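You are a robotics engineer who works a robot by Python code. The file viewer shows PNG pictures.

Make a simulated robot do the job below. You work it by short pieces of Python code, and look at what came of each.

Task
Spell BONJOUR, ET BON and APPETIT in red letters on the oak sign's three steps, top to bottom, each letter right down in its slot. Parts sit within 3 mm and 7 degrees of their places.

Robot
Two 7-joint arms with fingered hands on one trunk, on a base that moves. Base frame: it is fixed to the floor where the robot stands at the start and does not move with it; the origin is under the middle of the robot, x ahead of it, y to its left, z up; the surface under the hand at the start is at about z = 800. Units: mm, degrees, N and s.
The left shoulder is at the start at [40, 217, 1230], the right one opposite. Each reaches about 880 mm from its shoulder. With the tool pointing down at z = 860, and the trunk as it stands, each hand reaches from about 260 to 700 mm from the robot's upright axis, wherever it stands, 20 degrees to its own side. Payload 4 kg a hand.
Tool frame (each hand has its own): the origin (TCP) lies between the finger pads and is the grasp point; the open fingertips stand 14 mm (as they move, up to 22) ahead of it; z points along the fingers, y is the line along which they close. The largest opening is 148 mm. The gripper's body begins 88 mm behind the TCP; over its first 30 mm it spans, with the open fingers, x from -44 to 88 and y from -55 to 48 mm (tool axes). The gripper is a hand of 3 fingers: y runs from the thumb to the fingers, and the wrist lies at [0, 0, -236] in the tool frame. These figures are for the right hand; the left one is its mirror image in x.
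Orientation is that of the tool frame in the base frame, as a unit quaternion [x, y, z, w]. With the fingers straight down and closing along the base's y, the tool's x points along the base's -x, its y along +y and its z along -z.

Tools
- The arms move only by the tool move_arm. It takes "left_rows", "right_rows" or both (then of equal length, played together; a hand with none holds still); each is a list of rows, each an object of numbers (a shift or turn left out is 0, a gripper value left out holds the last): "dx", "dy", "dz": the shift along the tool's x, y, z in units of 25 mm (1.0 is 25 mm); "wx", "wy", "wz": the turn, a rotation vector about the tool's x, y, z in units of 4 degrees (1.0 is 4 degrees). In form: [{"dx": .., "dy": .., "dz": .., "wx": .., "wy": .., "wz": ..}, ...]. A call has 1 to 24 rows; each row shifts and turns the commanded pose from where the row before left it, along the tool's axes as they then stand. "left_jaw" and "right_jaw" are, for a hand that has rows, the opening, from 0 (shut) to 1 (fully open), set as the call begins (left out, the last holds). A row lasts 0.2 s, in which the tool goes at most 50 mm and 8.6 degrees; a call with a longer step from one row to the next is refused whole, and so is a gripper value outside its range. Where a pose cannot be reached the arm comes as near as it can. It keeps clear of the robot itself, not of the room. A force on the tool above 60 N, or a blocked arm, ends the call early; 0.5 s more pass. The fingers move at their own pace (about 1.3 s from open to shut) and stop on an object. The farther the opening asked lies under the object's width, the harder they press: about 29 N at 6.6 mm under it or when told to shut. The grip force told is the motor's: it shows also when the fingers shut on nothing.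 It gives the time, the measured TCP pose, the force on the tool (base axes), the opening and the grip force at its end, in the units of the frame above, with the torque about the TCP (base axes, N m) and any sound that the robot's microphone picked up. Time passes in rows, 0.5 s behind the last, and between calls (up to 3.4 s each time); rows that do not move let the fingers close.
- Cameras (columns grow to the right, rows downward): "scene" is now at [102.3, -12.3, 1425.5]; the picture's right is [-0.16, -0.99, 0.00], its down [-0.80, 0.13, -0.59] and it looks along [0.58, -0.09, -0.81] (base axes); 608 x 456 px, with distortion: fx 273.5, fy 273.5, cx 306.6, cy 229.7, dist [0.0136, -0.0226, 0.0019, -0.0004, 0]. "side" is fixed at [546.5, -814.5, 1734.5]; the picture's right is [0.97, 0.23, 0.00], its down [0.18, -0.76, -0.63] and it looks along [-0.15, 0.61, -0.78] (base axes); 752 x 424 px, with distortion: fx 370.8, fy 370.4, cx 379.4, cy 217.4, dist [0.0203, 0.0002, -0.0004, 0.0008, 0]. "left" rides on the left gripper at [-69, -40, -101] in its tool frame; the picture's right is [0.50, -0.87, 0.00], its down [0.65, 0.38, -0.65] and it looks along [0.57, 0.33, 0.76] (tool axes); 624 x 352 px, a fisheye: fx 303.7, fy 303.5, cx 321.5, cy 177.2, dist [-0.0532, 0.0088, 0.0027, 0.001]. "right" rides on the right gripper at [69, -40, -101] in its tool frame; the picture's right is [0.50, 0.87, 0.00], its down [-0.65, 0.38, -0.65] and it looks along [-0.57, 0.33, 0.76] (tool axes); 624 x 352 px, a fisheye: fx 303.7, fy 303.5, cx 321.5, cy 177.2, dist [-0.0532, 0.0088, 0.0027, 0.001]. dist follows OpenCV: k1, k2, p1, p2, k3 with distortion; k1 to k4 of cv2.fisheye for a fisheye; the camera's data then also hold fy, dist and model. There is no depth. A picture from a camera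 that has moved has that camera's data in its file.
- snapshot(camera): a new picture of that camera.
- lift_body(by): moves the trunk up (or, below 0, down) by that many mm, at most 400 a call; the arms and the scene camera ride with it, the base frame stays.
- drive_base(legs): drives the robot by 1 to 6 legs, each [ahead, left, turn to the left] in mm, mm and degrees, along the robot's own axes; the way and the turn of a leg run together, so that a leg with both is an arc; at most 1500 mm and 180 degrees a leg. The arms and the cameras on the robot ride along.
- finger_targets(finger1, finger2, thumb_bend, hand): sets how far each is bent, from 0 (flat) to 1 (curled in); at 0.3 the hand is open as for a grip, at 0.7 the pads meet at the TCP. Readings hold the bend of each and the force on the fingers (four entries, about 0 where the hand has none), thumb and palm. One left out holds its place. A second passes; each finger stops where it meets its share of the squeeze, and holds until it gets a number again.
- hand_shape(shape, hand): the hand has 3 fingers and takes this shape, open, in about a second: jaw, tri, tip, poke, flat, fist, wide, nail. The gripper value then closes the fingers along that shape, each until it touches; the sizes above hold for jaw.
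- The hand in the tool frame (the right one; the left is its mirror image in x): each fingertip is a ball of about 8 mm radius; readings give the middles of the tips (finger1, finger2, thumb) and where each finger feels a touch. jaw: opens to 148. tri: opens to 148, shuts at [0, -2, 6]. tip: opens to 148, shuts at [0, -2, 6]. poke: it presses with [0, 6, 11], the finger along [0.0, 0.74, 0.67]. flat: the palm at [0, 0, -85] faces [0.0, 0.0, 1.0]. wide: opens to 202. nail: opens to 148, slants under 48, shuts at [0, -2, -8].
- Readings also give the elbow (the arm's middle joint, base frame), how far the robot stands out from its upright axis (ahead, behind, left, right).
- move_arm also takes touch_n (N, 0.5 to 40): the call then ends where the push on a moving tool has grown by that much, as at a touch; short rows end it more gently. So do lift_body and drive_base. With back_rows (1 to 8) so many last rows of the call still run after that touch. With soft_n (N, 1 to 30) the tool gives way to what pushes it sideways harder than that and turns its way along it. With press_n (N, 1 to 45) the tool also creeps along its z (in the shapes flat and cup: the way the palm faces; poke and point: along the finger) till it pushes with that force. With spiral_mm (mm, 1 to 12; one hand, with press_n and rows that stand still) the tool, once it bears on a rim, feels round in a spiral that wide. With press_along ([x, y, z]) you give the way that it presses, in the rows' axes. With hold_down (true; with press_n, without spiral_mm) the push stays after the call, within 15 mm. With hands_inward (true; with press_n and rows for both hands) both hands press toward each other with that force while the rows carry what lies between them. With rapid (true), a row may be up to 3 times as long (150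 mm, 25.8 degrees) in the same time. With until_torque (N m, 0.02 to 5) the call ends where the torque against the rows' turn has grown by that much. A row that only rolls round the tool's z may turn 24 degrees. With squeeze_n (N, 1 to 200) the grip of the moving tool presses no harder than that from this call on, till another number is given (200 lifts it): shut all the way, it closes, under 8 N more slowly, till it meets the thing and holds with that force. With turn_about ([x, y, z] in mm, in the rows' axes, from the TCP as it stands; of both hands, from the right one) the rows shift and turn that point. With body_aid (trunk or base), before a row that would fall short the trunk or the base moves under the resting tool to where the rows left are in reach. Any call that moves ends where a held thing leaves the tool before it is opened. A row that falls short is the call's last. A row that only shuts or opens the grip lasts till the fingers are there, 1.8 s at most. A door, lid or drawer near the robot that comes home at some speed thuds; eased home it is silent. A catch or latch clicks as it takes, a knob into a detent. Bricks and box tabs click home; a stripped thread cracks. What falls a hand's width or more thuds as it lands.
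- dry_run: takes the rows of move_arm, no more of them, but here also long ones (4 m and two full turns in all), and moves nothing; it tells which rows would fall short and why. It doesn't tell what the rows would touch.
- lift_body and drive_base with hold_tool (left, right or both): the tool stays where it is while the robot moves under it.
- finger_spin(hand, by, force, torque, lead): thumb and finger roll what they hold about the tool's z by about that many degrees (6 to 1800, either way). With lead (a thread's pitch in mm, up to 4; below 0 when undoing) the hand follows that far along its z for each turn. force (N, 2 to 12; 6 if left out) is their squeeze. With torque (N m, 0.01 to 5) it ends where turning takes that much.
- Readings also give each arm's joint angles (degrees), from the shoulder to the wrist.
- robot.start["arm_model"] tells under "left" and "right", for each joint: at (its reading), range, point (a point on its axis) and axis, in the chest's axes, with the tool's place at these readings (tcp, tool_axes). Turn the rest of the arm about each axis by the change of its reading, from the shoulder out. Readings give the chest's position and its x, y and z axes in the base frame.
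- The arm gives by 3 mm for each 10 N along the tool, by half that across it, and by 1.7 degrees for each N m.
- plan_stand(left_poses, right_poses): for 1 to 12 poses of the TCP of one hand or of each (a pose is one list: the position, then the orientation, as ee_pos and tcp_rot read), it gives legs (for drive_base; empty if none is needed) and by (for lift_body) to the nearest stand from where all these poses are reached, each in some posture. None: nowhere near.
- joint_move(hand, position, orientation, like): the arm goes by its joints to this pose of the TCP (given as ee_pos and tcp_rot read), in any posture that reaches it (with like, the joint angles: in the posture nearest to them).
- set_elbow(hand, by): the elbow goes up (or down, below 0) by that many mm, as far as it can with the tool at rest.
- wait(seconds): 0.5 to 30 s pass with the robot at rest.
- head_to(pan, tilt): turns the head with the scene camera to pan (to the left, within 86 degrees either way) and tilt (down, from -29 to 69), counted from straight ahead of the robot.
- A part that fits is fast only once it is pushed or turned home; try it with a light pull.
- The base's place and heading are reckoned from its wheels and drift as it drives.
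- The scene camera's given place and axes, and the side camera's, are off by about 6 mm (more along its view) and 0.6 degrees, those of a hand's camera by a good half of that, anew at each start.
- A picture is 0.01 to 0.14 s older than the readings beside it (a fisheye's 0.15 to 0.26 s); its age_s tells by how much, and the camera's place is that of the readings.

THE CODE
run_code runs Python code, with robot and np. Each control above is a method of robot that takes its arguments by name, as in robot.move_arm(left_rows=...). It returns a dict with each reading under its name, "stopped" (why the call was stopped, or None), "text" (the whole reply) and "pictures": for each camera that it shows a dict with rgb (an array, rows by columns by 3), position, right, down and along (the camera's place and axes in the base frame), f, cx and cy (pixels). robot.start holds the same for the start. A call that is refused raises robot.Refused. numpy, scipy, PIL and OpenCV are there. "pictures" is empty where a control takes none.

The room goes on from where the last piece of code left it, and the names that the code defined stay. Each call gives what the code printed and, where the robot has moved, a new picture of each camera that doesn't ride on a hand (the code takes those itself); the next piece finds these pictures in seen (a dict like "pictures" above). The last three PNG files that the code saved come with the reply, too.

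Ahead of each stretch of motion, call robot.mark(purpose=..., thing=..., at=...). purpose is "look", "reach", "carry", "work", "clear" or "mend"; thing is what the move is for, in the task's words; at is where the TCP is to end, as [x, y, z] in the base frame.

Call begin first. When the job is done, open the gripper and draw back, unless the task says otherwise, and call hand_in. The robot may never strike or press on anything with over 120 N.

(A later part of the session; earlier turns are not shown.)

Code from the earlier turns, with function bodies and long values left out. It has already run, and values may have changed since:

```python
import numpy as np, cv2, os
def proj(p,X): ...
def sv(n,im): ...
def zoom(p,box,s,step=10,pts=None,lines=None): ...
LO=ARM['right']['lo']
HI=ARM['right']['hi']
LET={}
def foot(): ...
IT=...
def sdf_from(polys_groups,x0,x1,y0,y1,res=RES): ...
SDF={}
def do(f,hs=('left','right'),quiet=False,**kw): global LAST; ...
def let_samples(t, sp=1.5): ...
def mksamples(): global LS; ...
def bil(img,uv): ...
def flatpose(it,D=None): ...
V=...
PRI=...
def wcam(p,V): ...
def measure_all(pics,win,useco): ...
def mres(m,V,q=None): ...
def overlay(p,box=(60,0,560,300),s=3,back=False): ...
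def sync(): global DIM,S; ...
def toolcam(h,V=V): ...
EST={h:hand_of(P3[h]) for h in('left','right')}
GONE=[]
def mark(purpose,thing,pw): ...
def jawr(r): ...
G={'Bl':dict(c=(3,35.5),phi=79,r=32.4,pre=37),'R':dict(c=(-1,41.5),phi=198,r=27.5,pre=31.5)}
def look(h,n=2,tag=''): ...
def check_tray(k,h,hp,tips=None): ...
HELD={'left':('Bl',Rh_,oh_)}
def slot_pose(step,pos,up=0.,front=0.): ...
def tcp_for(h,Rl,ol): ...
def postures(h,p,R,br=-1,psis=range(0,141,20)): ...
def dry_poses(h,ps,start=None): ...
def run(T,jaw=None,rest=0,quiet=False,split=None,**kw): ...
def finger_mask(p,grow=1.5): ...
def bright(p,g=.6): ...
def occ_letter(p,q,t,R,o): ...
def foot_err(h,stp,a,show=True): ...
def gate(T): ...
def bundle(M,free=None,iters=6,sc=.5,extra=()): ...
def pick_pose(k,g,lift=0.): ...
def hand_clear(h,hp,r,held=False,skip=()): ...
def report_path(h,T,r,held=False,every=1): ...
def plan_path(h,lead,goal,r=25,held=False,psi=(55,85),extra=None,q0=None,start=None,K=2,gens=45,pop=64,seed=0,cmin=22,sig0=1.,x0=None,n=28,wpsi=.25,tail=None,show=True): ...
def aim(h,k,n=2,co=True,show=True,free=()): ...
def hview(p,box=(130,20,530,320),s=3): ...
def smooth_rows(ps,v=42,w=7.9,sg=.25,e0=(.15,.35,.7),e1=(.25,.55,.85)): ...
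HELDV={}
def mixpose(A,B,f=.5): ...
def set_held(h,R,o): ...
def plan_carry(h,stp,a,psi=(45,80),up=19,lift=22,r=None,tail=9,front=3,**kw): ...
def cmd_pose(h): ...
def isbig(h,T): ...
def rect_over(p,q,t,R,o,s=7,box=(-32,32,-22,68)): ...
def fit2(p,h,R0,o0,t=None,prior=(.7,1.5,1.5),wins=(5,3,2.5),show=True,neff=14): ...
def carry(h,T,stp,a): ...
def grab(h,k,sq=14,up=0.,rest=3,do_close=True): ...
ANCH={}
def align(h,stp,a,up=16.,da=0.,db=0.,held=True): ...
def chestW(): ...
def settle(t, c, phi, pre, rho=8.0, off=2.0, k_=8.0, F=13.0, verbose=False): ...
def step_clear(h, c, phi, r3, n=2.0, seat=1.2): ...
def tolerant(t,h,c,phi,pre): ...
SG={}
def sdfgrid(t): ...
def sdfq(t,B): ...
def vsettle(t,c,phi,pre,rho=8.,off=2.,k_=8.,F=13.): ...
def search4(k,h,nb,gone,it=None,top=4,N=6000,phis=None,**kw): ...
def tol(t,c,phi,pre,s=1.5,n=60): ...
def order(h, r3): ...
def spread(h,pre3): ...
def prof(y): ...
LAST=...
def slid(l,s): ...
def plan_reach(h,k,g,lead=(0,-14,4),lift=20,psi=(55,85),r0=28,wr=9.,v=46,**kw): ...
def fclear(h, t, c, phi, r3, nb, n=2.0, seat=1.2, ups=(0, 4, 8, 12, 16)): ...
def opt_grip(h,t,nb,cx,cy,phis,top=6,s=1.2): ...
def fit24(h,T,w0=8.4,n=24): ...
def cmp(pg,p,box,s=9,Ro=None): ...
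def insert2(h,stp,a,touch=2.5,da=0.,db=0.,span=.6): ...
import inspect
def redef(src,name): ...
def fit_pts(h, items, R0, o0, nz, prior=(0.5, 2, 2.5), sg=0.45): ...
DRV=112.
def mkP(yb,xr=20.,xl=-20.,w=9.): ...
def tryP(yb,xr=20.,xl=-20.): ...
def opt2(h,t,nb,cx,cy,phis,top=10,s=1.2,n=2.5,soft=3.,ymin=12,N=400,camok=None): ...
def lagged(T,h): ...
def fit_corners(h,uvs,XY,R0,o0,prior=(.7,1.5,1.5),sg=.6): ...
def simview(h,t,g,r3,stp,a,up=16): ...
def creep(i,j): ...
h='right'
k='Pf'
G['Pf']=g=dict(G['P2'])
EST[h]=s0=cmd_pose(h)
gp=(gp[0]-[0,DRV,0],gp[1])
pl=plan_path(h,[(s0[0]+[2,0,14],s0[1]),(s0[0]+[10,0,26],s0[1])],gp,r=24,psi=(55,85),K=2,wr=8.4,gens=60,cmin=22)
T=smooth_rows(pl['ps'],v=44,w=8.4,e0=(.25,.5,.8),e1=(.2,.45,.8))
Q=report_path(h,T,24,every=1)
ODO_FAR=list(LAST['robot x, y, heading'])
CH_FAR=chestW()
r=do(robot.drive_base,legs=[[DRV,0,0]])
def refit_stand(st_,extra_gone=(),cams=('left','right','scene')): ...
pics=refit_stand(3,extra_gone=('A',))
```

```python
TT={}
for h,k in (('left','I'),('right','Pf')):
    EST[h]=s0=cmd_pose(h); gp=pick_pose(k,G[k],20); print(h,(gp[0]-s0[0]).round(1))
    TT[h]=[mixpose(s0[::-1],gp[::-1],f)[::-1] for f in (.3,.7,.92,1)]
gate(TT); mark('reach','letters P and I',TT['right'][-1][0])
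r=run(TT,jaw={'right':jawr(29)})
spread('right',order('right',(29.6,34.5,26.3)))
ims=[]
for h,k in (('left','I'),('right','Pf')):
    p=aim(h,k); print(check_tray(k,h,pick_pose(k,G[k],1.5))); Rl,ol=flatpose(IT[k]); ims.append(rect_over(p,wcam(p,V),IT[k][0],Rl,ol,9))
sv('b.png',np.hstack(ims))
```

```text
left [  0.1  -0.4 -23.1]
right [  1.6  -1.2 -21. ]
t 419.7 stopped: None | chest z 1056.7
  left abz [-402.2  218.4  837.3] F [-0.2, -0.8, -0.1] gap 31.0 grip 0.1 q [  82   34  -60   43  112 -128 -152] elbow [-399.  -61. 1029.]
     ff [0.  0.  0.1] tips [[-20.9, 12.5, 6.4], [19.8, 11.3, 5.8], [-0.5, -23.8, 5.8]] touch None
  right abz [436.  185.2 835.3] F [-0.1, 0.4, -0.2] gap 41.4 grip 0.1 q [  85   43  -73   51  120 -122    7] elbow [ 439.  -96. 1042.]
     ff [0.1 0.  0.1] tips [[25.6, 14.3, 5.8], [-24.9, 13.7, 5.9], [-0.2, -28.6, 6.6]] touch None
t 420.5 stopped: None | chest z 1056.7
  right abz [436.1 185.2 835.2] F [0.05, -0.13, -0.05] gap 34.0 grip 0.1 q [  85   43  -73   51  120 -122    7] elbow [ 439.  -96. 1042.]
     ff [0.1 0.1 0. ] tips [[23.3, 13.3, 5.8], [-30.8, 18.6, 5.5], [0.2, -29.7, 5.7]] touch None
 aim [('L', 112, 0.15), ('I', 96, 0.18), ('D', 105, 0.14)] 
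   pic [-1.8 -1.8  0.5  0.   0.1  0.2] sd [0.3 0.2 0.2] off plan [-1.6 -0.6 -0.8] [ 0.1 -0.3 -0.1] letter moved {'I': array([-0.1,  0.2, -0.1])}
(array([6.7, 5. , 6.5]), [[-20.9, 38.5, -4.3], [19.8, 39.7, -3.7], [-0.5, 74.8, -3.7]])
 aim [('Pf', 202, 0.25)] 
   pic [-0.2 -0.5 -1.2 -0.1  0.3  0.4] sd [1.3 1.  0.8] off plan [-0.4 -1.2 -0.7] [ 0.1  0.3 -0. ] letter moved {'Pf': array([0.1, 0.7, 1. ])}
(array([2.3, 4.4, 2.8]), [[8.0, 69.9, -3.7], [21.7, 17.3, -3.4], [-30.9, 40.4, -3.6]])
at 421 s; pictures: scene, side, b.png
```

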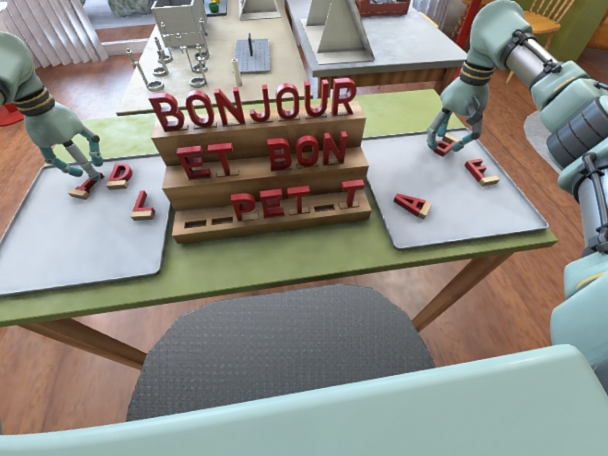

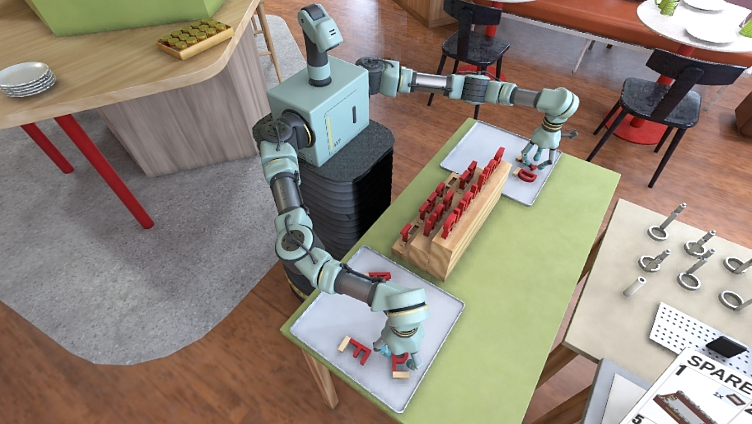

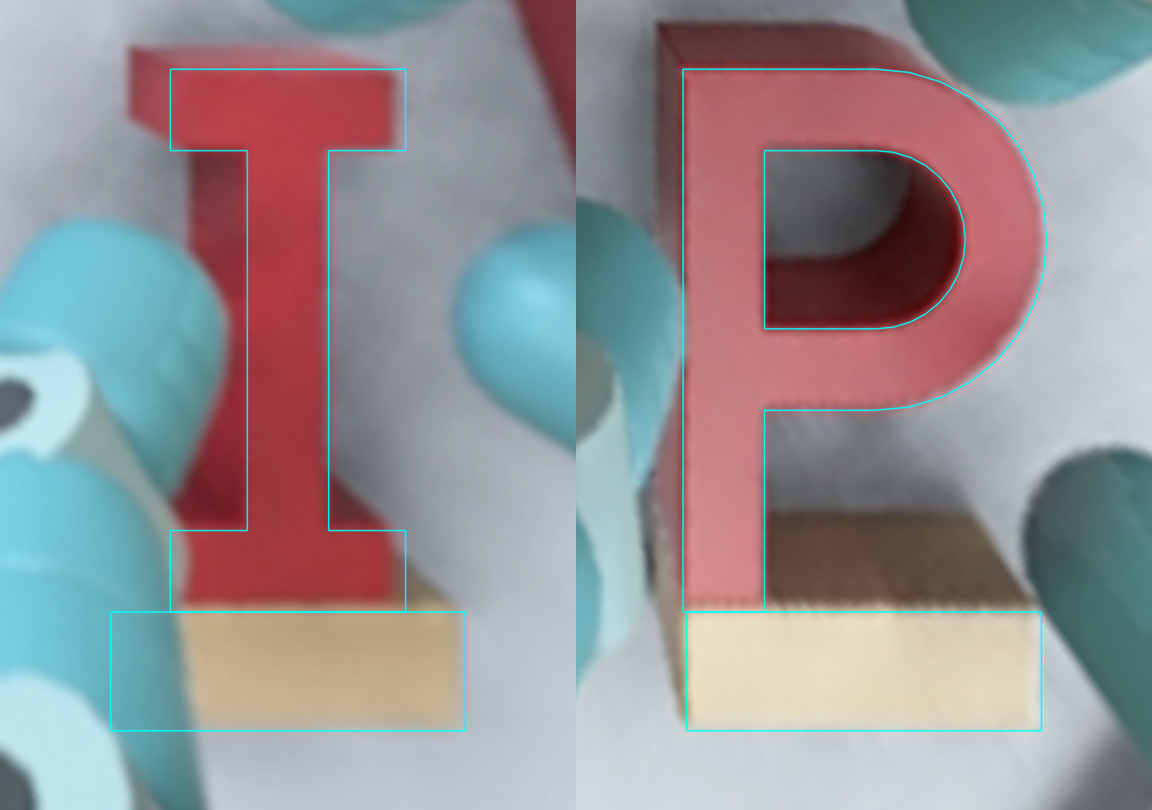

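```python
w_=11.8
LET['I']=[[(-w_,0),(w_,0),(w_,9),(4.5,9),(4.5,51),(w_,51),(w_,60),(-w_,60),(-w_,51),(-4.5,51),(-4.5,9),(-w_,9)]]; LS['I']=let_samples('I'); SDF['I']=sdf_from([LET['I'],[foot()]],-100,100,-70,130); SG.pop('I',None)
h,k='left','I'; p=aim(h,k); Rl,ol=flatpose(IT[k]); sv('b.png',rect_over(p,wcam(p,V),'I',Rl,ol,9))
for cy in (49,50,51,52): tol('I',(0,cy),90,24,s=1.5)
print(check_tray(k,h,pick_pose(k,G[k],.5)))
```

```text
aim [('L', 111, 0.13), ('I', 112, 0.21)] 
   pic [-1.2 -1.2  1.4  0.  -0.1  0.1] sd [0.9 0.6 0.5] off plan [ 0.8 -0.7 -0.4] [-0.1  0.2 -0. ] letter moved {'I': array([ 0.6, -0.6,  0. ])}
I (0, 49) 90 bad 0 slide 3.0 rot 7.7 fmin 0.0 end [-0.  50.5] +- [1.8 0.3] 89.2 +- 3.3 r [15.8 11.9 11.7]
I (0, 50) 90 bad 0 slide 2.3 rot 6.2 fmin 8.6 end [ 0.1 50.8] +- [1.6 0.4] 89.5 +- 3.3 r [15.  12.4 12.1]
I (0, 51) 90 bad 0 slide 2.1 rot 6.5 fmin 8.1 end [-0.1 51.3] +- [1.  0.5] 89.3 +- 3.7 r [14.3 12.9 12.8]
I (0, 52) 90 bad 0 slide 2.3 rot 6.0 fmin 5.5 end [-0.2 51.9] +- [1.2 0.8] 89.6 +- 3.6 r [13.4 13.4 13.5]
(array([7.4, 5.7, 6.5]), [[-20.9, 38.5, -5.3], [19.8, 39.7, -4.7], [-0.5, 74.8, -4.7]])
at 421 s; pictures: b.png
```

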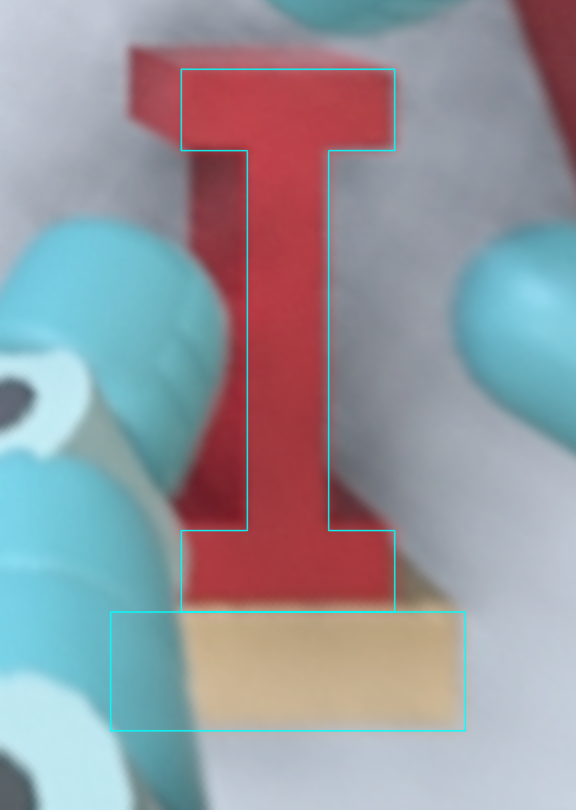

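```python
gl=dict(G['I'],c=(0,50.7)); gr=dict(G['Pf'],c=(-1.7,44.9))
TT={'left':[pick_pose('I',gl,l) for l in (13,8.5,4.5,1.9)],'right':[pick_pose('Pf',gr,l) for l in (13,8.5,4.8,2.2)]}
r=run(TT,touch_n=4.)
if not r['stopped']:
    TT={'left':[(EST['left'][0]+[0,0,d],EST['left'][1]) for d in (-.2,-.6,-1,-1.3)],'right':[(EST['right'][0]+[0,0,d],EST['right'][1]) for d in (-.1,-.2,-.3,-.4)]}
    r=run(TT,jaw={'left':0,'right':0},rest=2,squeeze_n=13)
    import shutil,os
    pL=grab('left','I',do_close=False); imL=np.hstack([hview(pL,(150,30,500,300),7/3),rect_over(pL,toolcam('left'),'I',*HELDV['left'],7)])
    pR=grab('right','Pf',do_close=False); sv('a.png',imL)
```

```text
t 422.0 stopped: None | chest z 1056.7
  left abz [-400.8  218.4  818.6] F [-0.5, -1.1, 0.7] gap 31.0 grip 0.1 q [  81   34  -60   44  110 -125 -153] elbow [-402.  -60. 1020.]
     ff [0.1 0.  0. ] tips [[-20.9, 12.5, 6.4], [19.8, 11.3, 5.8], [-0.5, -23.8, 5.8]] touch None
  right abz [437.1 185.4 819.7] F [-0.4, 0.4, 0.9] gap 34.0 grip 0.0 q [  83   42  -72   51  118 -120    4] elbow [ 438.  -97. 1031.]
     ff [0.1 0.  0. ] tips [[23.3, 13.3, 5.8], [-30.8, 18.6, 5.5], [0.2, -29.7, 5.7]] touch None
t 424.0 stopped: None | chest z 1056.7
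  left abz [-402.   218.1  820.1] F [0.06, 0.05, 0.42] gap 12.3 grip 12.8 q [  81   34  -60   43  110 -125 -154] elbow [-402.  -60. 1020.]
     ff [10.8 11.5 12.9] tips [[-11.5, 7.9, 5.8], [9.7, 6.7, 5.0], [-0.5, -12.6, 5.6]] touch [[-8.0, 5.0, 4.7], [7.4, 3.9, 5.3], [0.3, -8.6, 6.2]]
  right abz [436.8 187.8 820.2] F [0.03, 0.42, -0.08] gap 33.7 grip 9.4 q [  83   42  -72   50  118 -120    4] elbow [ 438.  -97. 1031.]
     ff [8.3 9.1 8. ] tips [[17.3, 10.0, 6.3], [-25.8, 15.0, 6.0], [0.0, -22.6, 5.5]] touch [[11.8, 8.1, 6.4], [-21.1, 13.1, 6.6], [-1.1, -18.2, 5.2]]
 grab I [('L', 91), ('D', 66)] hand off plan [-0.9  1.1  0.9]
   shift in closing [ 0.5 -1.2  0. ] [0.  0.  1.2]
 fit2 red 37 pts 0.24 px bias 0.4/0.1 foot [('bot', 0.1), ('bot', -0.1), ('top', 0.0), ('top', -0.3), ('R', 0.2)] moved [-0.2  0.  -0.7] [-0.7  0.1  0.4]
   TCP in letter [ 0.8 51.8  1.9] tips in letter [[-10.8, 44.0, -4.0], [10.4, 45.0, -3.2], [0.4, 64.4, -3.7]] bend [0.68, 0.68, 0.66]
 grab Pf [('F', 105)] hand off plan [-0.8  0.5  3.3]
   shift in closing [ 0.1 -1.7  0. ] [ 0.   0.  -2.2]
 fit2 red 112 pts 0.21 px bias -0.4/-0.2 foot [('bot', -0.0), ('bot', -0.0), ('top', -0.3), ('top', 0.2), ('L', 0.1), ('R', 0.1)] moved [ 0.4  0.1 -0.2] [ 0.3 -0.3 -0.8]
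   TCP in letter [-4.  46.8  2.9] tips in letter [[2.4, 65.7, -3.5], [15.8, 24.4, -2.9], [-26.1, 42.3, -2.6]] bend [0.64, 0.58, 0.61]
at 424 s; pictures: scene, side, b.png, a.png
```

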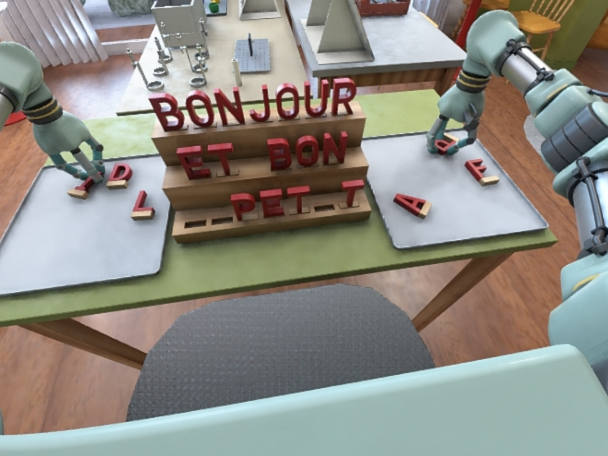

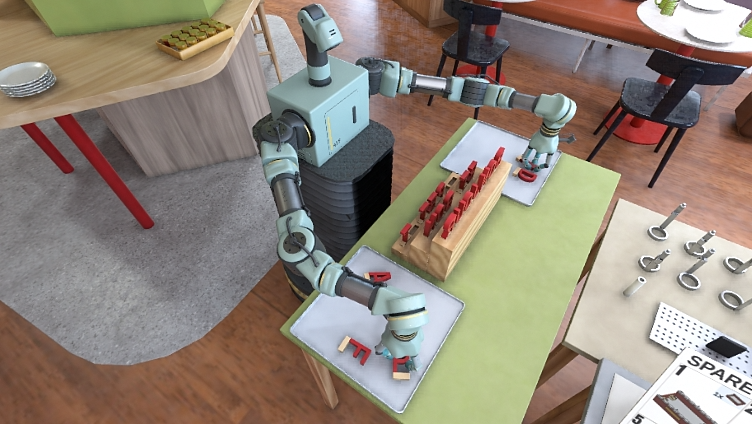

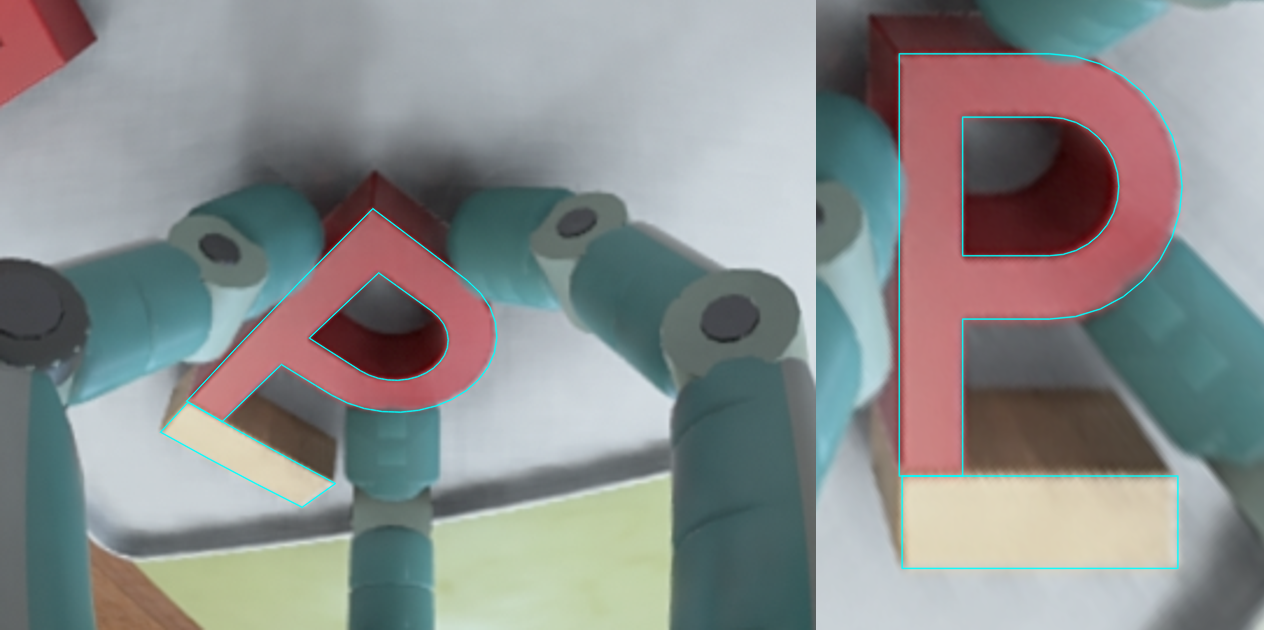

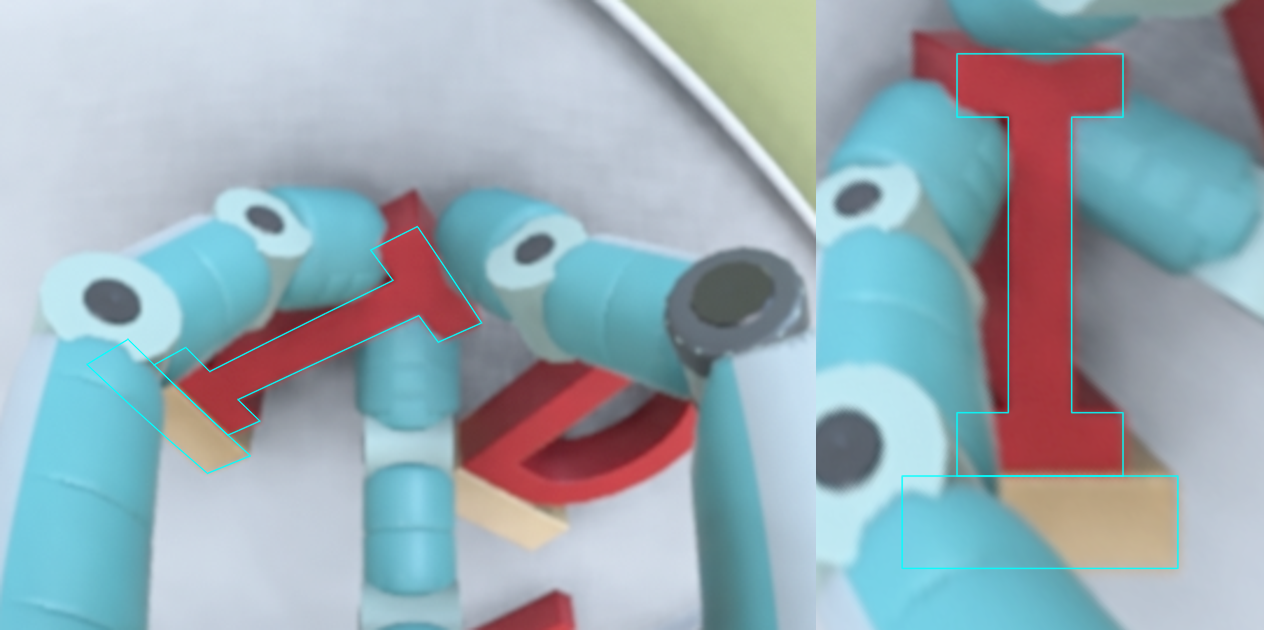

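```python
for h in ('left','right'): EST[h]=cmd_pose(h)
TT={h:[(EST[h][0]+[0,0,d],EST[h][1]) for d in (5,15,28,36)] for h in ('left','right')}
gate(TT); mark('carry','letters P and I',TT['right'][-1][0]-[0,113,0])
r=run(TT)
ok=all(np.array(LAST[h+'_finger forces'])[[0,1,4]].min()>5 for h in TT) and not r['stopped']
print(ok)
if ok:
    r=do(robot.drive_base,legs=[[-113,0,0]]); print(LAST['robot x, y, heading'],chestW()[0])
    STAND=4; V['stand4']=V['stand3'].copy(); sync(); pics=refit_stand(4,extra_gone=('A',))
    ims=[]
    for p in pics[:2]:
        h=p['cam']; p['occ']=finger_mask(p); R,o=fit2(p,h,*HELDV[h],prior=(.45,2,2.5),anchor=ANCH[h]); p['held']=(HELD[h][0],R,o); print('   TCP in letter',(-o@R).round(1))
        ims.append(np.hstack([hview(p,(150,30,500,300),7/3),rect_over(p,toolcam(h),IT[HELD[h][0]][0],R,o,7)]))
    sv('a.png',np.vstack(ims))
```

```text
t 425.4 stopped: None | chest z 1056.7
  left abz [-400.1  219.6  853.9] F [0.0, 0.4, -0.2] gap 12.8 grip 12.8 q [  84   33  -60   43  114 -130 -150] elbow [-400.  -58. 1040.]
     ff [10.9 12.2 14.5] tips [[-11.5, 7.9, 5.8], [11.1, 5.7, 4.5], [0.3, -13.5, 6.4]] touch [[-8.1, 3.4, 4.7], [8.2, 3.0, 5.2], [0.1, -9.3, 5.9]]
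  right abz [437.3 186.3 855.4] F [0.4, -0.4, -0.4] gap 33.7 grip 9.1 q [  87   42  -73   50  122 -125    7] elbow [ 439.  -92. 1049.]
     ff [8.3 9.  7.9] tips [[17.3, 10.0, 6.3], [-25.8, 15.0, 6.0], [0.0, -22.6, 5.5]] touch [[12.2, 7.7, 6.1], [-21.5, 12.2, 6.3], [-0.9, -18.1, 4.9]]
True
t 427.5 stopped: None | chest z 1056.6
  left abz [-400.3  106.2  853. ] F [0.1, 0.3, -0.4] gap 12.8 grip 12.8 q [  84   33  -60   43  114 -130 -150] elbow [-398. -174. 1039.]
     ff [11.1 12.1 15. ] tips [[-10.7, 5.7, 4.5], [11.1, 5.7, 4.5], [0.3, -13.5, 6.4]] touch [[-7.7, 3.3, 4.5], [8.3, 3.1, 4.7], [0.0, -9.0, 6.1]]
  right abz [436.1  73.6 855.2] F [-0.4, 0.5, 0.4] gap 33.3 grip 9.5 q [  87   43  -73   51  122 -124    8] elbow [ 437. -207. 1053.]
     ff [8.  8.9 6.9] tips [[18.4, 9.4, 6.0], [-25.8, 15.0, 6.0], [0.0, -22.6, 5.5]] touch [[11.7, 7.7, 6.1], [-21.0, 13.9, 5.7], [-1.5, -17.5, 4.7]]
[16.7, 179.1, -22.2] [  -5.65 -529.73 1056.6 ]
6 [511.29 -25.66 -22.14] [('l', 'D', 212, 0.7), ('s', None, 428, 0.15)]
4 [511.18 -25.47 -22.15] [('l', 'D', 211, 0.65), ('s', None, 453, 0.16)]
2.5 [511.32 -25.19 -22.16] [('l', 'D', 195, 0.51), ('s', None, 548, 0.18)]
1.5 [511.43 -24.58 -22.15] [('l', 'D', 167, 0.34), ('s', None, 551, 0.18)]
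sd [0.79 0.9  0.12] [[-0.1, 0.0, -0.6, -0.1, 0.1, -0.0], [0.0, 0.0, 0.0, 0.0, 0.0, 0.0], [0.3, 0.1, -0.0, -0.0, 0.0, 0.1]] chest [  -5.8 -528.9 1056.6]
 fit2 red 29 pts 0.15 px bias 0.4/-0.0 foot [('bot', 0.1), ('bot', -0.1), ('top', 0.2), ('top', -0.3), ('R', 0.1)] moved [-1.5  2.1 -0. ] [0.5 0.7 1.3]
   TCP in letter [ 0.2 51.   1.9]
 fit2 red 113 pts 0.20 px bias -0.2/-0.3 foot [('bot', -0.0), ('bot', -0.3), ('top', -0.4), ('top', 0.0), ('L', 0.3), ('R', 0.5)] moved [ 0.   0.7 -0. ] [ 0.2  0.  -0.1]
   TCP in letter [-4.2 46.8  3. ]
at 427 s; pictures: scene, side, a.png
```

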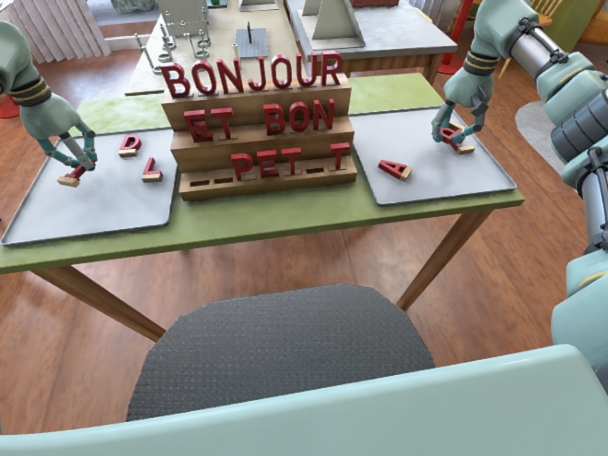

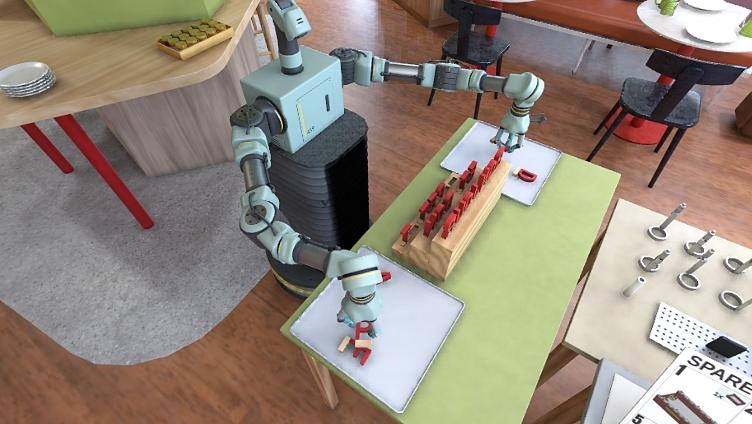

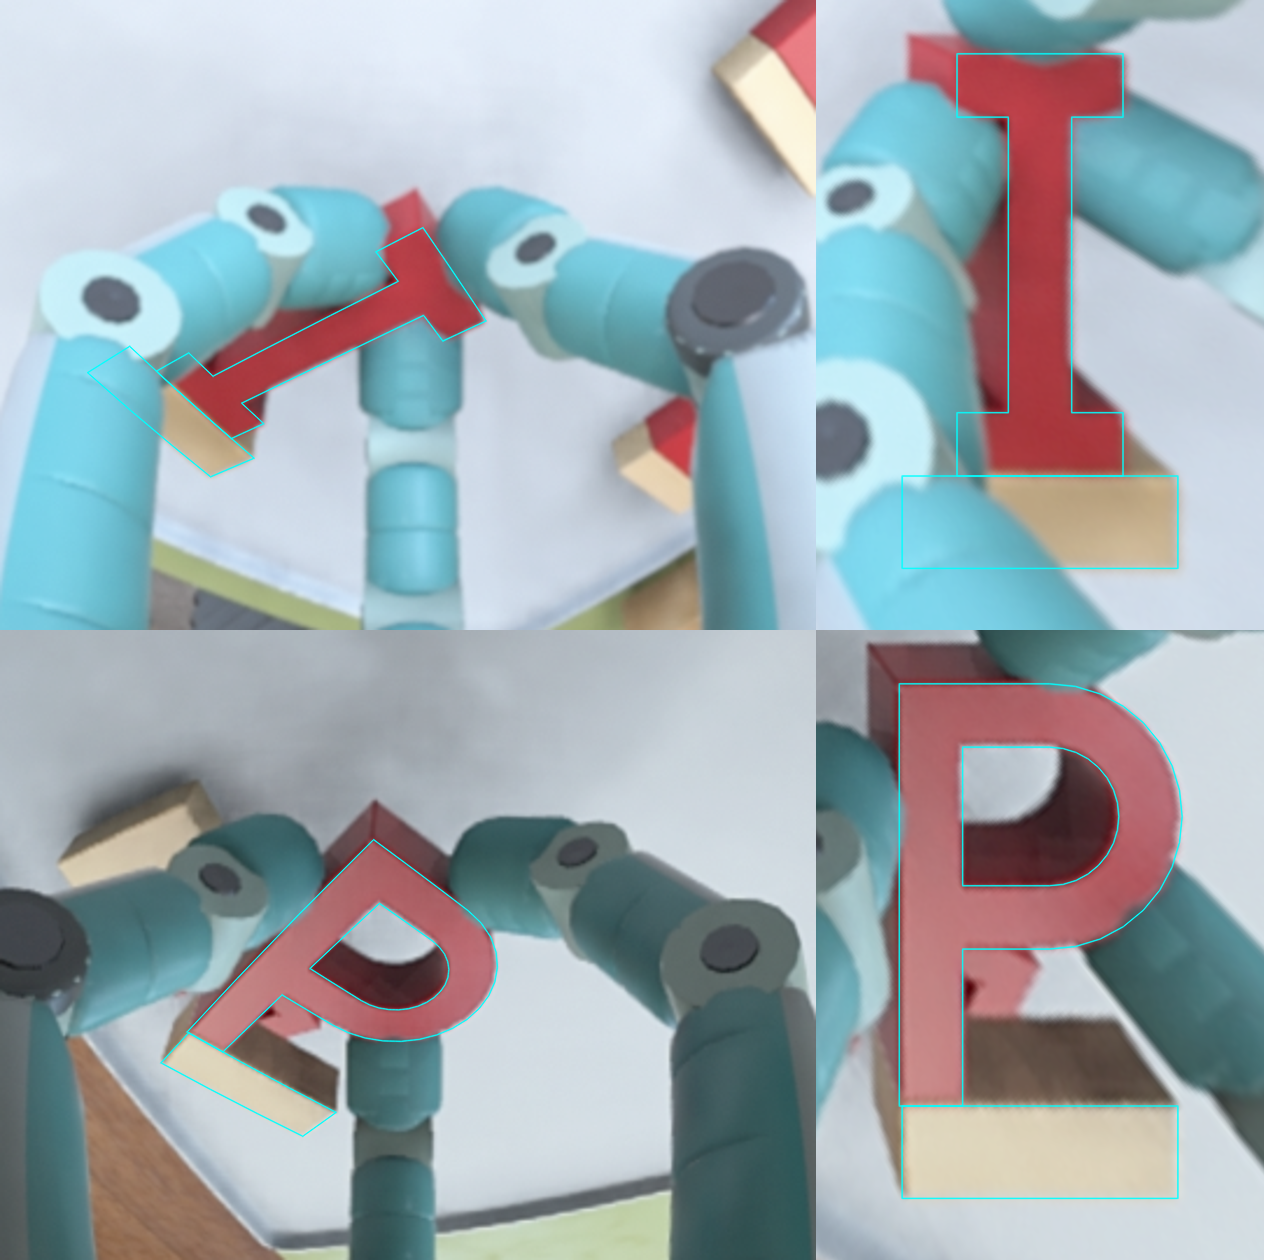

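```python
for p in pics[:2]:
    h=p['cam']; set_held(h,*mixpose(HELDV[h],p['held'][1:3],.5))
HOLD0={h:HELDV[h] for h in HELDV}
ps=pics[2]; q=wcam(ps,V)
best=[]
for a_ in np.arange(290,335,3.):
    for b_ in np.arange(-20,35,3.):
        for an in np.arange(40,70,3.):
            R_,o_=flatpose(('A',a_,b_,an)); pts=np.array([(x,y,0) for x,y in((-15.5,2),(15.5,2),(-12,16),(12,16),(0,16),(-8,35),(8,35),(-3,57),(3,57),(0,53))])@R_.T+o_; ft=np.array([(-14,-7,0),(0,-7,0),(14,-7,0)])@R_.T+o_
            c_=bil(ps['rgb'].astype(float),proj(q,pts)); f_=bil(ps['rgb'].astype(float),proj(q,ft)); best.append(((c_[:,0]-c_[:,1]).mean()+.5*(f_[:,1]-f_[:,2]+.3*f_[:,1]).mean(),a_,b_,an))
best.sort(reverse=True); print(best[:3]); V['it_A']=np.array(best[0][1:]); sync()
sv('a.png',overlay(ps,(360,140,440,200),12))
h='right'; k='Pf'
r3=np.linalg.norm(np.array(LAST[h+'_fingertips'])[:,:2],axis=1)
print([hand_clear(h,tcp_for(h,*slot_pose(0,-2,u)),r3) for u in (26,19,12,8,4,2,1.2)])
postures(h,*tcp_for(h,*slot_pose(0,-2,1.2)),psis=(70,80,90,100,110))
T=plan_carry(h,0,-2,psi=(84,96),gens=120,cmin=24,wr=8.4,front=5,lift=8)
T=fit24(h,T); print(len(T),dry_poses(h,T if len(T)<=24 else T[:23]+T[-1:],EST[h])); print([hand_clear(h,hp,r3,True)[0] for hp in lagged(T,h)])
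```

```text
[(np.float64(119.98608908901042), np.float64(311.0), np.float64(4.0), np.float64(49.0)), (np.float64(119.27494939657845), np.float64(311.0), np.float64(4.0), np.float64(52.0)), (np.float64(118.09565421862283), np.float64(311.0), np.float64(4.0), np.float64(46.0))]
[(2.3, '@P2'), (2.3, '@P2'), (2.3, '@P2'), (2.3, '@P2'), (2.3, '@P2'), (2.3, '@P2'), (2.3, '@P2')]
  psi 70 [  60.   -2.  -94.  103.   19. -134. -146.] margin 21.0 clear (3, 25)
  psi 80 [  67.   -3. -101.  103.   32. -142. -133.] margin 20.0 clear (16, 25)
  psi 90 [  73.   -5. -108.  103.   45. -148. -119.] margin 16.0 clear (30, 25)
  psi 100 [  80.   -7. -114.  103.   57. -152. -106.] margin 12.0 clear (32, 25)
  psi 110 [  86.  -10. -121.  103.   67. -153.  -96.] margin 11.0 clear (32, 25)
cost 42.2 {'rows': 30.4, 'len': 8.3, 'joints': 3.0, 'bend': 0.4} psi 86 extra -1 q [  73   -5 -103  107   47 -152 -121] x [-26 -79 104  -4 -19   6  -9  17 -17   1  -7  -5 -10   5   5  -3  -1   5]
0 [434  75 861] z [ 0.01  0.   -1.  ] [  88   43  -73   52  122 -125    8] psi 75 arm (158, 94) hand (28.0, 'F') err 0
3 [416  66 869] z [ 0.11  0.06 -0.99] [  87   46  -73   67  119 -126    4] psi 76 arm (162, 101) hand (44.0, 'F') err 0
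6 [386  54 882] z [ 0.24  0.16 -0.96] [  86   48  -74   84  115 -130   -4] psi 77 arm (164, 110) hand (54.7, 'A') err 0
9 [349  43 899] z [ 0.32  0.3  -0.9 ] [  86   48  -74   99  112 -134  -13] psi 78 arm (164, 108) hand (58.1, 'A') err 0
12 [303  30 918] z [ 0.34  0.46 -0.82] [  87   47  -74  113  109 -138  -21] psi 79 arm (162, 98) hand (59.0, 'sign') err 0
15 [245  13 935] z [ 0.29  0.62 -0.73] [  87   43  -75  125  107 -142  -30] psi 80 arm (156, 107) hand (25.0, 'sign') err 0
18 [169  -3 944] z [ 0.18  0.74 -0.65] [  87   36  -76  132  105 -147  -40] psi 81 arm (143, 128) hand (24.4, '@T2') err 1
21 [ 81 -16 943] z [ 0.02  0.8  -0.6 ] [  83   25  -75  134  100 -150  -56] psi 78 arm (116, 139) hand (33.4, '@T1') err 1
24 [-10 -22 934] z [-0.12  0.85 -0.51] [  74   14  -74  132   85 -151  -83] psi 71 arm (74, 91) hand (32.8, '@E1') err 1
27 [-79 -13 920] z [-0.17  0.92 -0.36] [  75    6  -86  124   60 -139 -109] psi 77 arm (55, 88) hand (20.6, '@P2') err 1
30 [-104    2  910] z [-0.08  0.99 -0.14] [  77   -1 -100  114   51 -144 -116] psi 87 arm (26, 71) hand (11.5, '@P2') err 1
33 [-106    8  901] z [ 0.01  1.   -0.01] [  75   -5 -105  106   49 -152 -118] psi 89 arm (28, 49) hand (3.8, '@P2') err 1
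34 [-106   11  896] z [ 0.01  1.   -0.01] [  75   -5 -106  105   49 -151 -118] psi 90 arm (31, 44) hand (2.3, '@P2') err 1
min clearance (2.3, '@P2') rows 35 min margin [82. 18. 41. 10. 42. 12. 54.] max step 11.0
24 every row is in reach
[28.1, 30.2, 34.0, 36.5, 42.1, 46.4, 50.6, 52.3, 55.4, 53.5, 58.6, 58.7, 57.9, 59.0, 62.5, 65.6, 58.8, 53.7, 34.3, 24.3, 24.5, 24.6, 22.2, 20.8, 26.4, 28.9, 28.8, 32.7, 34.2, 37.6, 35.4, 34.0, 30.9, 28.7, 26.8, 23.7, 16.9, 13.5, 12.5, 12.1, 10.4, 9.1, 7.0, 5.9, 4.3, 3.5]
at 427 s; pictures: scene, side, a.png
```

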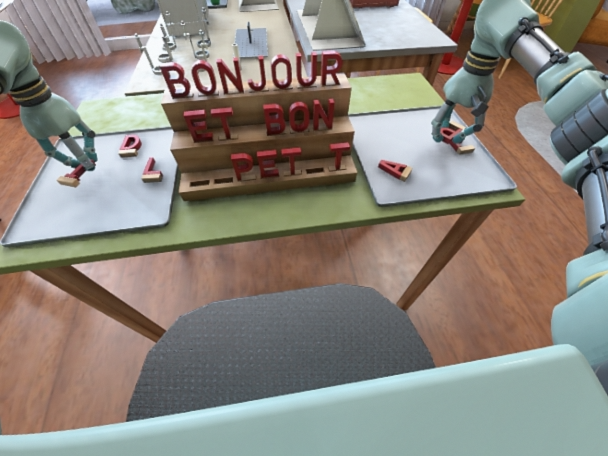

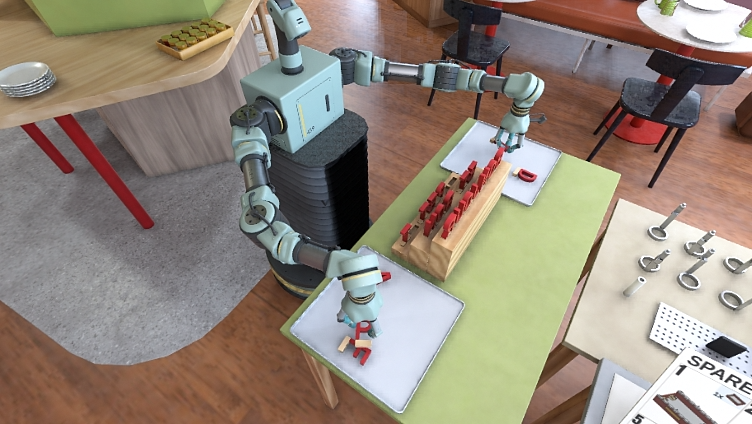

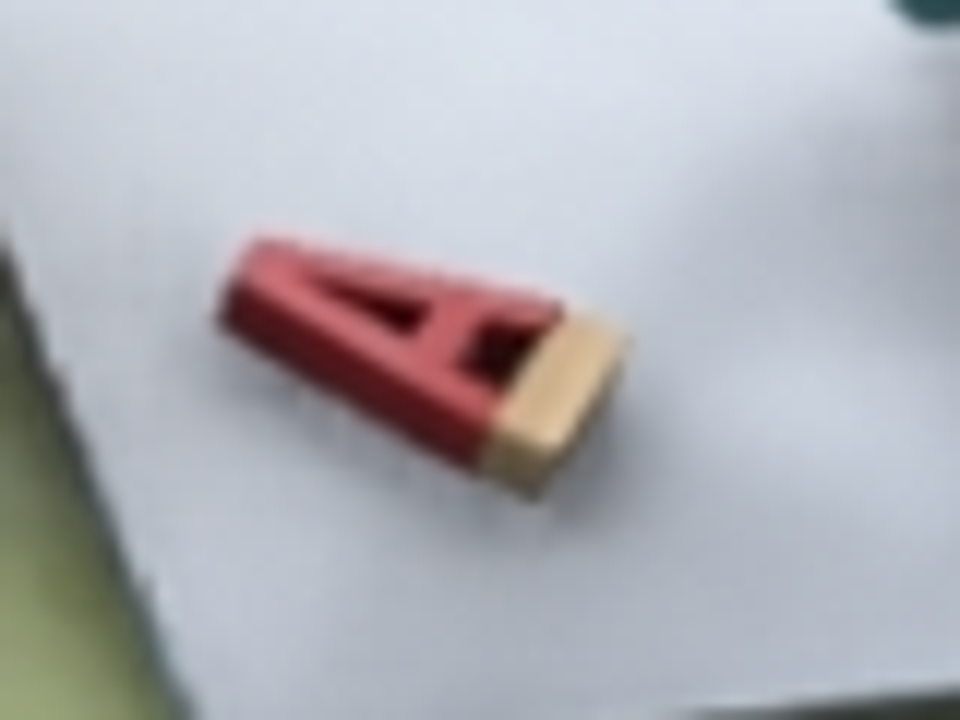

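```python
p=carry(h,T,0,-2)
Rf,of=HELDV[h]
set_held(h,*HOLD0[h]); print('with the earlier fit:'); foot_err(h,0,-2)
p0=pics[1]
sv('c.png',np.hstack([zoom(bright(p0,.7),(205,90,385,260),4,10),zoom(bright(p,.6),(205,90,385,260),4,10)]))
```

```text
t 434.6 stopped: None | chest z 1057.9
  right abz [-107.6   11.   896. ] F [-0.09, 0.02, -0.1] gap 34.8 grip 9.4 q [  78   -6 -109  105   53 -153 -112] elbow [ 147. -144.  971.]
     ff [7.8 9.8 6.6] tips [[16.6, 9.7, 4.5], [-25.9, 15.1, 5.4], [0.0, -22.6, 5.5]] touch [[12.1, 8.0, 5.1], [-22.8, 12.7, 4.9], [-1.6, -17.8, 5.3]]
 fit2 red 90 pts 0.27 px bias 0.2/-0.1 foot [('bot', -0.2), ('bot', 0.2), ('top', -0.3), ('top', 0.5), ('L', -0.1), ('R', 0.0)] moved [-0.5 -1.4  0.2] [-0.3  0.2  0.7]
 sign 49 pts 0.09 px pic [ 0.8  1.5 -0.7 -0.1  0.   0. ] sd [0.5 0.5 0.2] off plan [ 0.  -1.5 -0.7]
    foot bottom vs slot mouth (a,b,z) [-0.  -2.2  5.2] tilt about a,b,z [-0.4 -0.2 -1.7]
with the earlier fit:
    foot bottom vs slot mouth (a,b,z) [ 0.1 -1.4  5.1] tilt about a,b,z [ 0.1 -0.  -0.2]
at 435 s; pictures: scene, side, b.png, a.png, c.png
```

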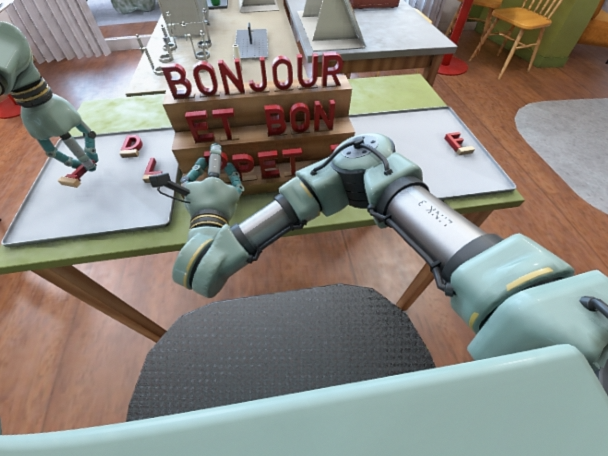

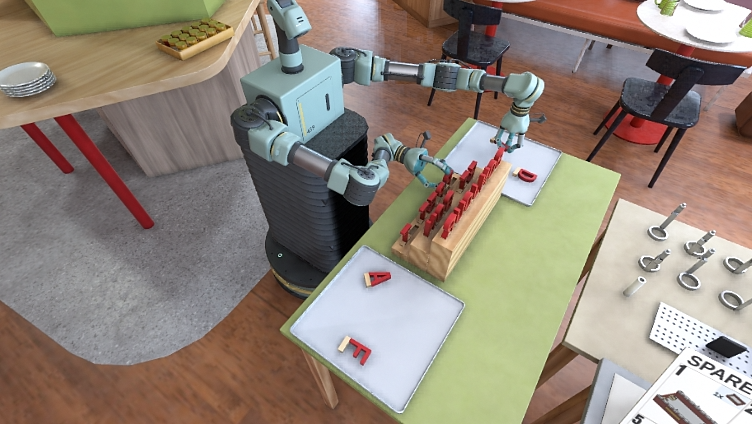

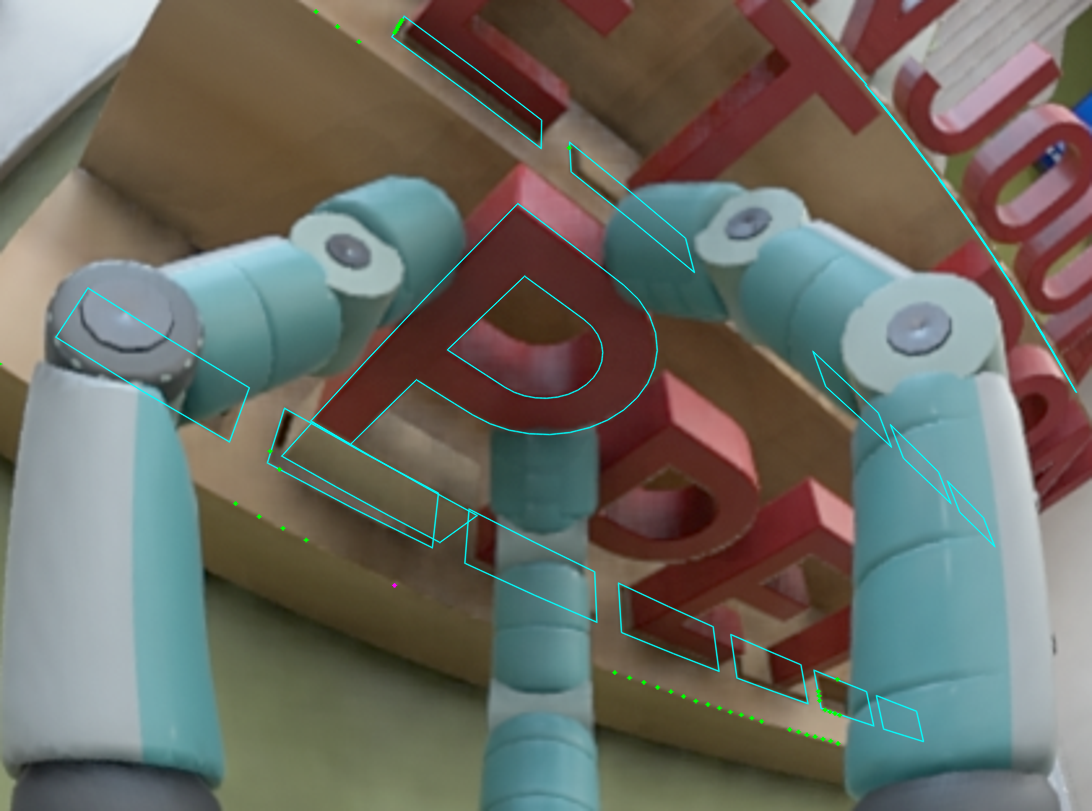

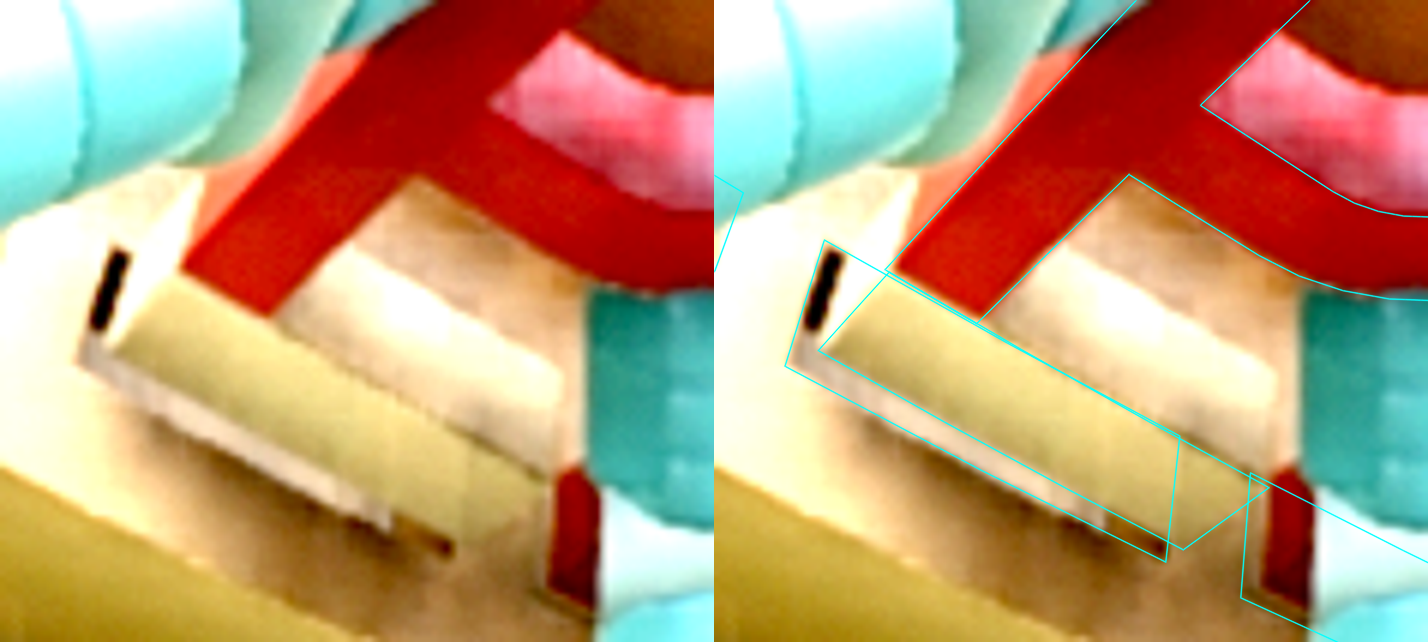

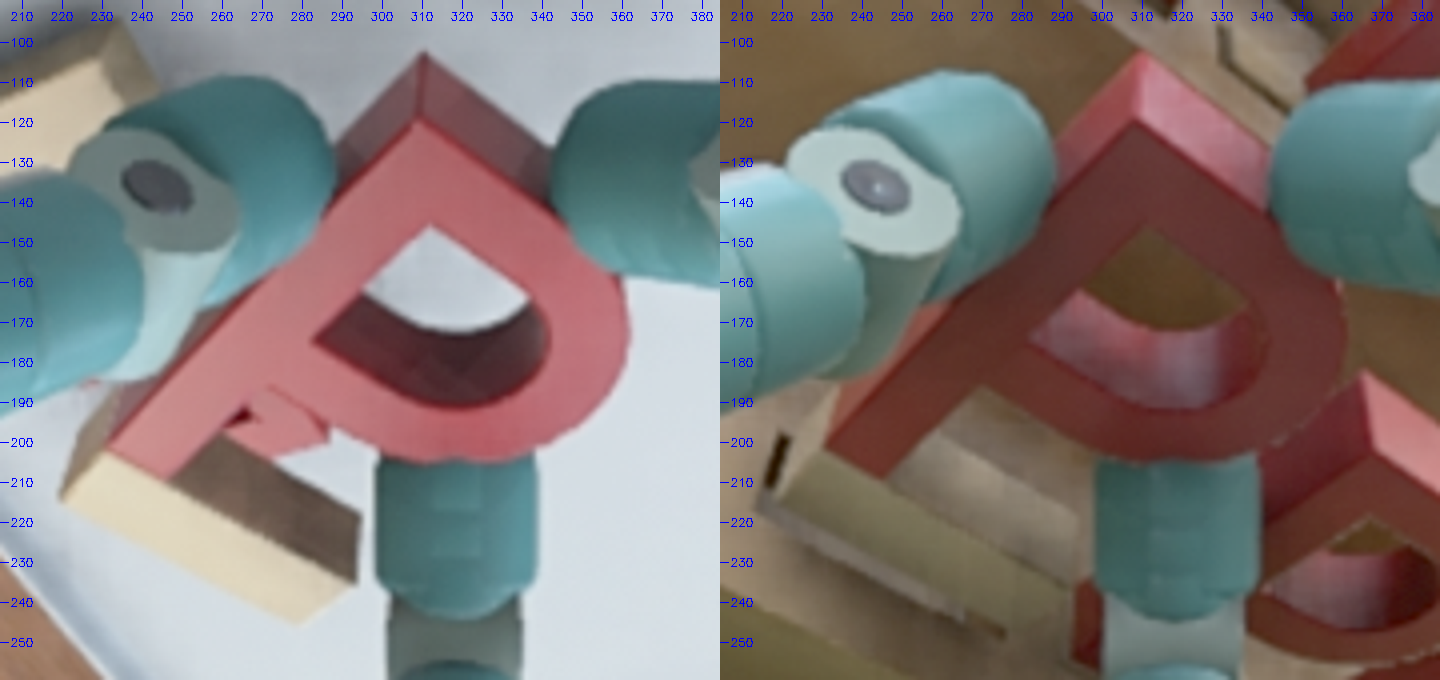

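```python
p=align(h,0,-2,up=15.2,db=-.2,held=False)
```

```text
t 435.7 stopped: None | chest z 1057.9
  right abz [-107.2   12.4  894.2] F [-0.09, 0.2, -0.3] gap 34.8 grip 8.8 q [  78   -6 -110  105   53 -152 -112] elbow [ 148. -144.  974.]
     ff [7.8 9.9 6.6] tips [[16.6, 9.7, 4.5], [-25.9, 15.1, 5.4], [0.0, -22.6, 5.5]] touch [[12.6, 7.9, 5.3], [-21.9, 12.2, 5.4], [-1.2, -17.8, 4.4]]
 sign 35 pts 0.07 px pic [ 0.2  1.2 -1.3 -0.1  0.  -0. ] sd [0.6 0.6 0.3] off plan [-0.2 -0.6  0.7]
    foot bottom vs slot mouth (a,b,z) [-0.3 -0.8  2.7] tilt about a,b,z [ 0.  -0.   0.3]
at 436 s; pictures: scene, side, a.png, b.png
```

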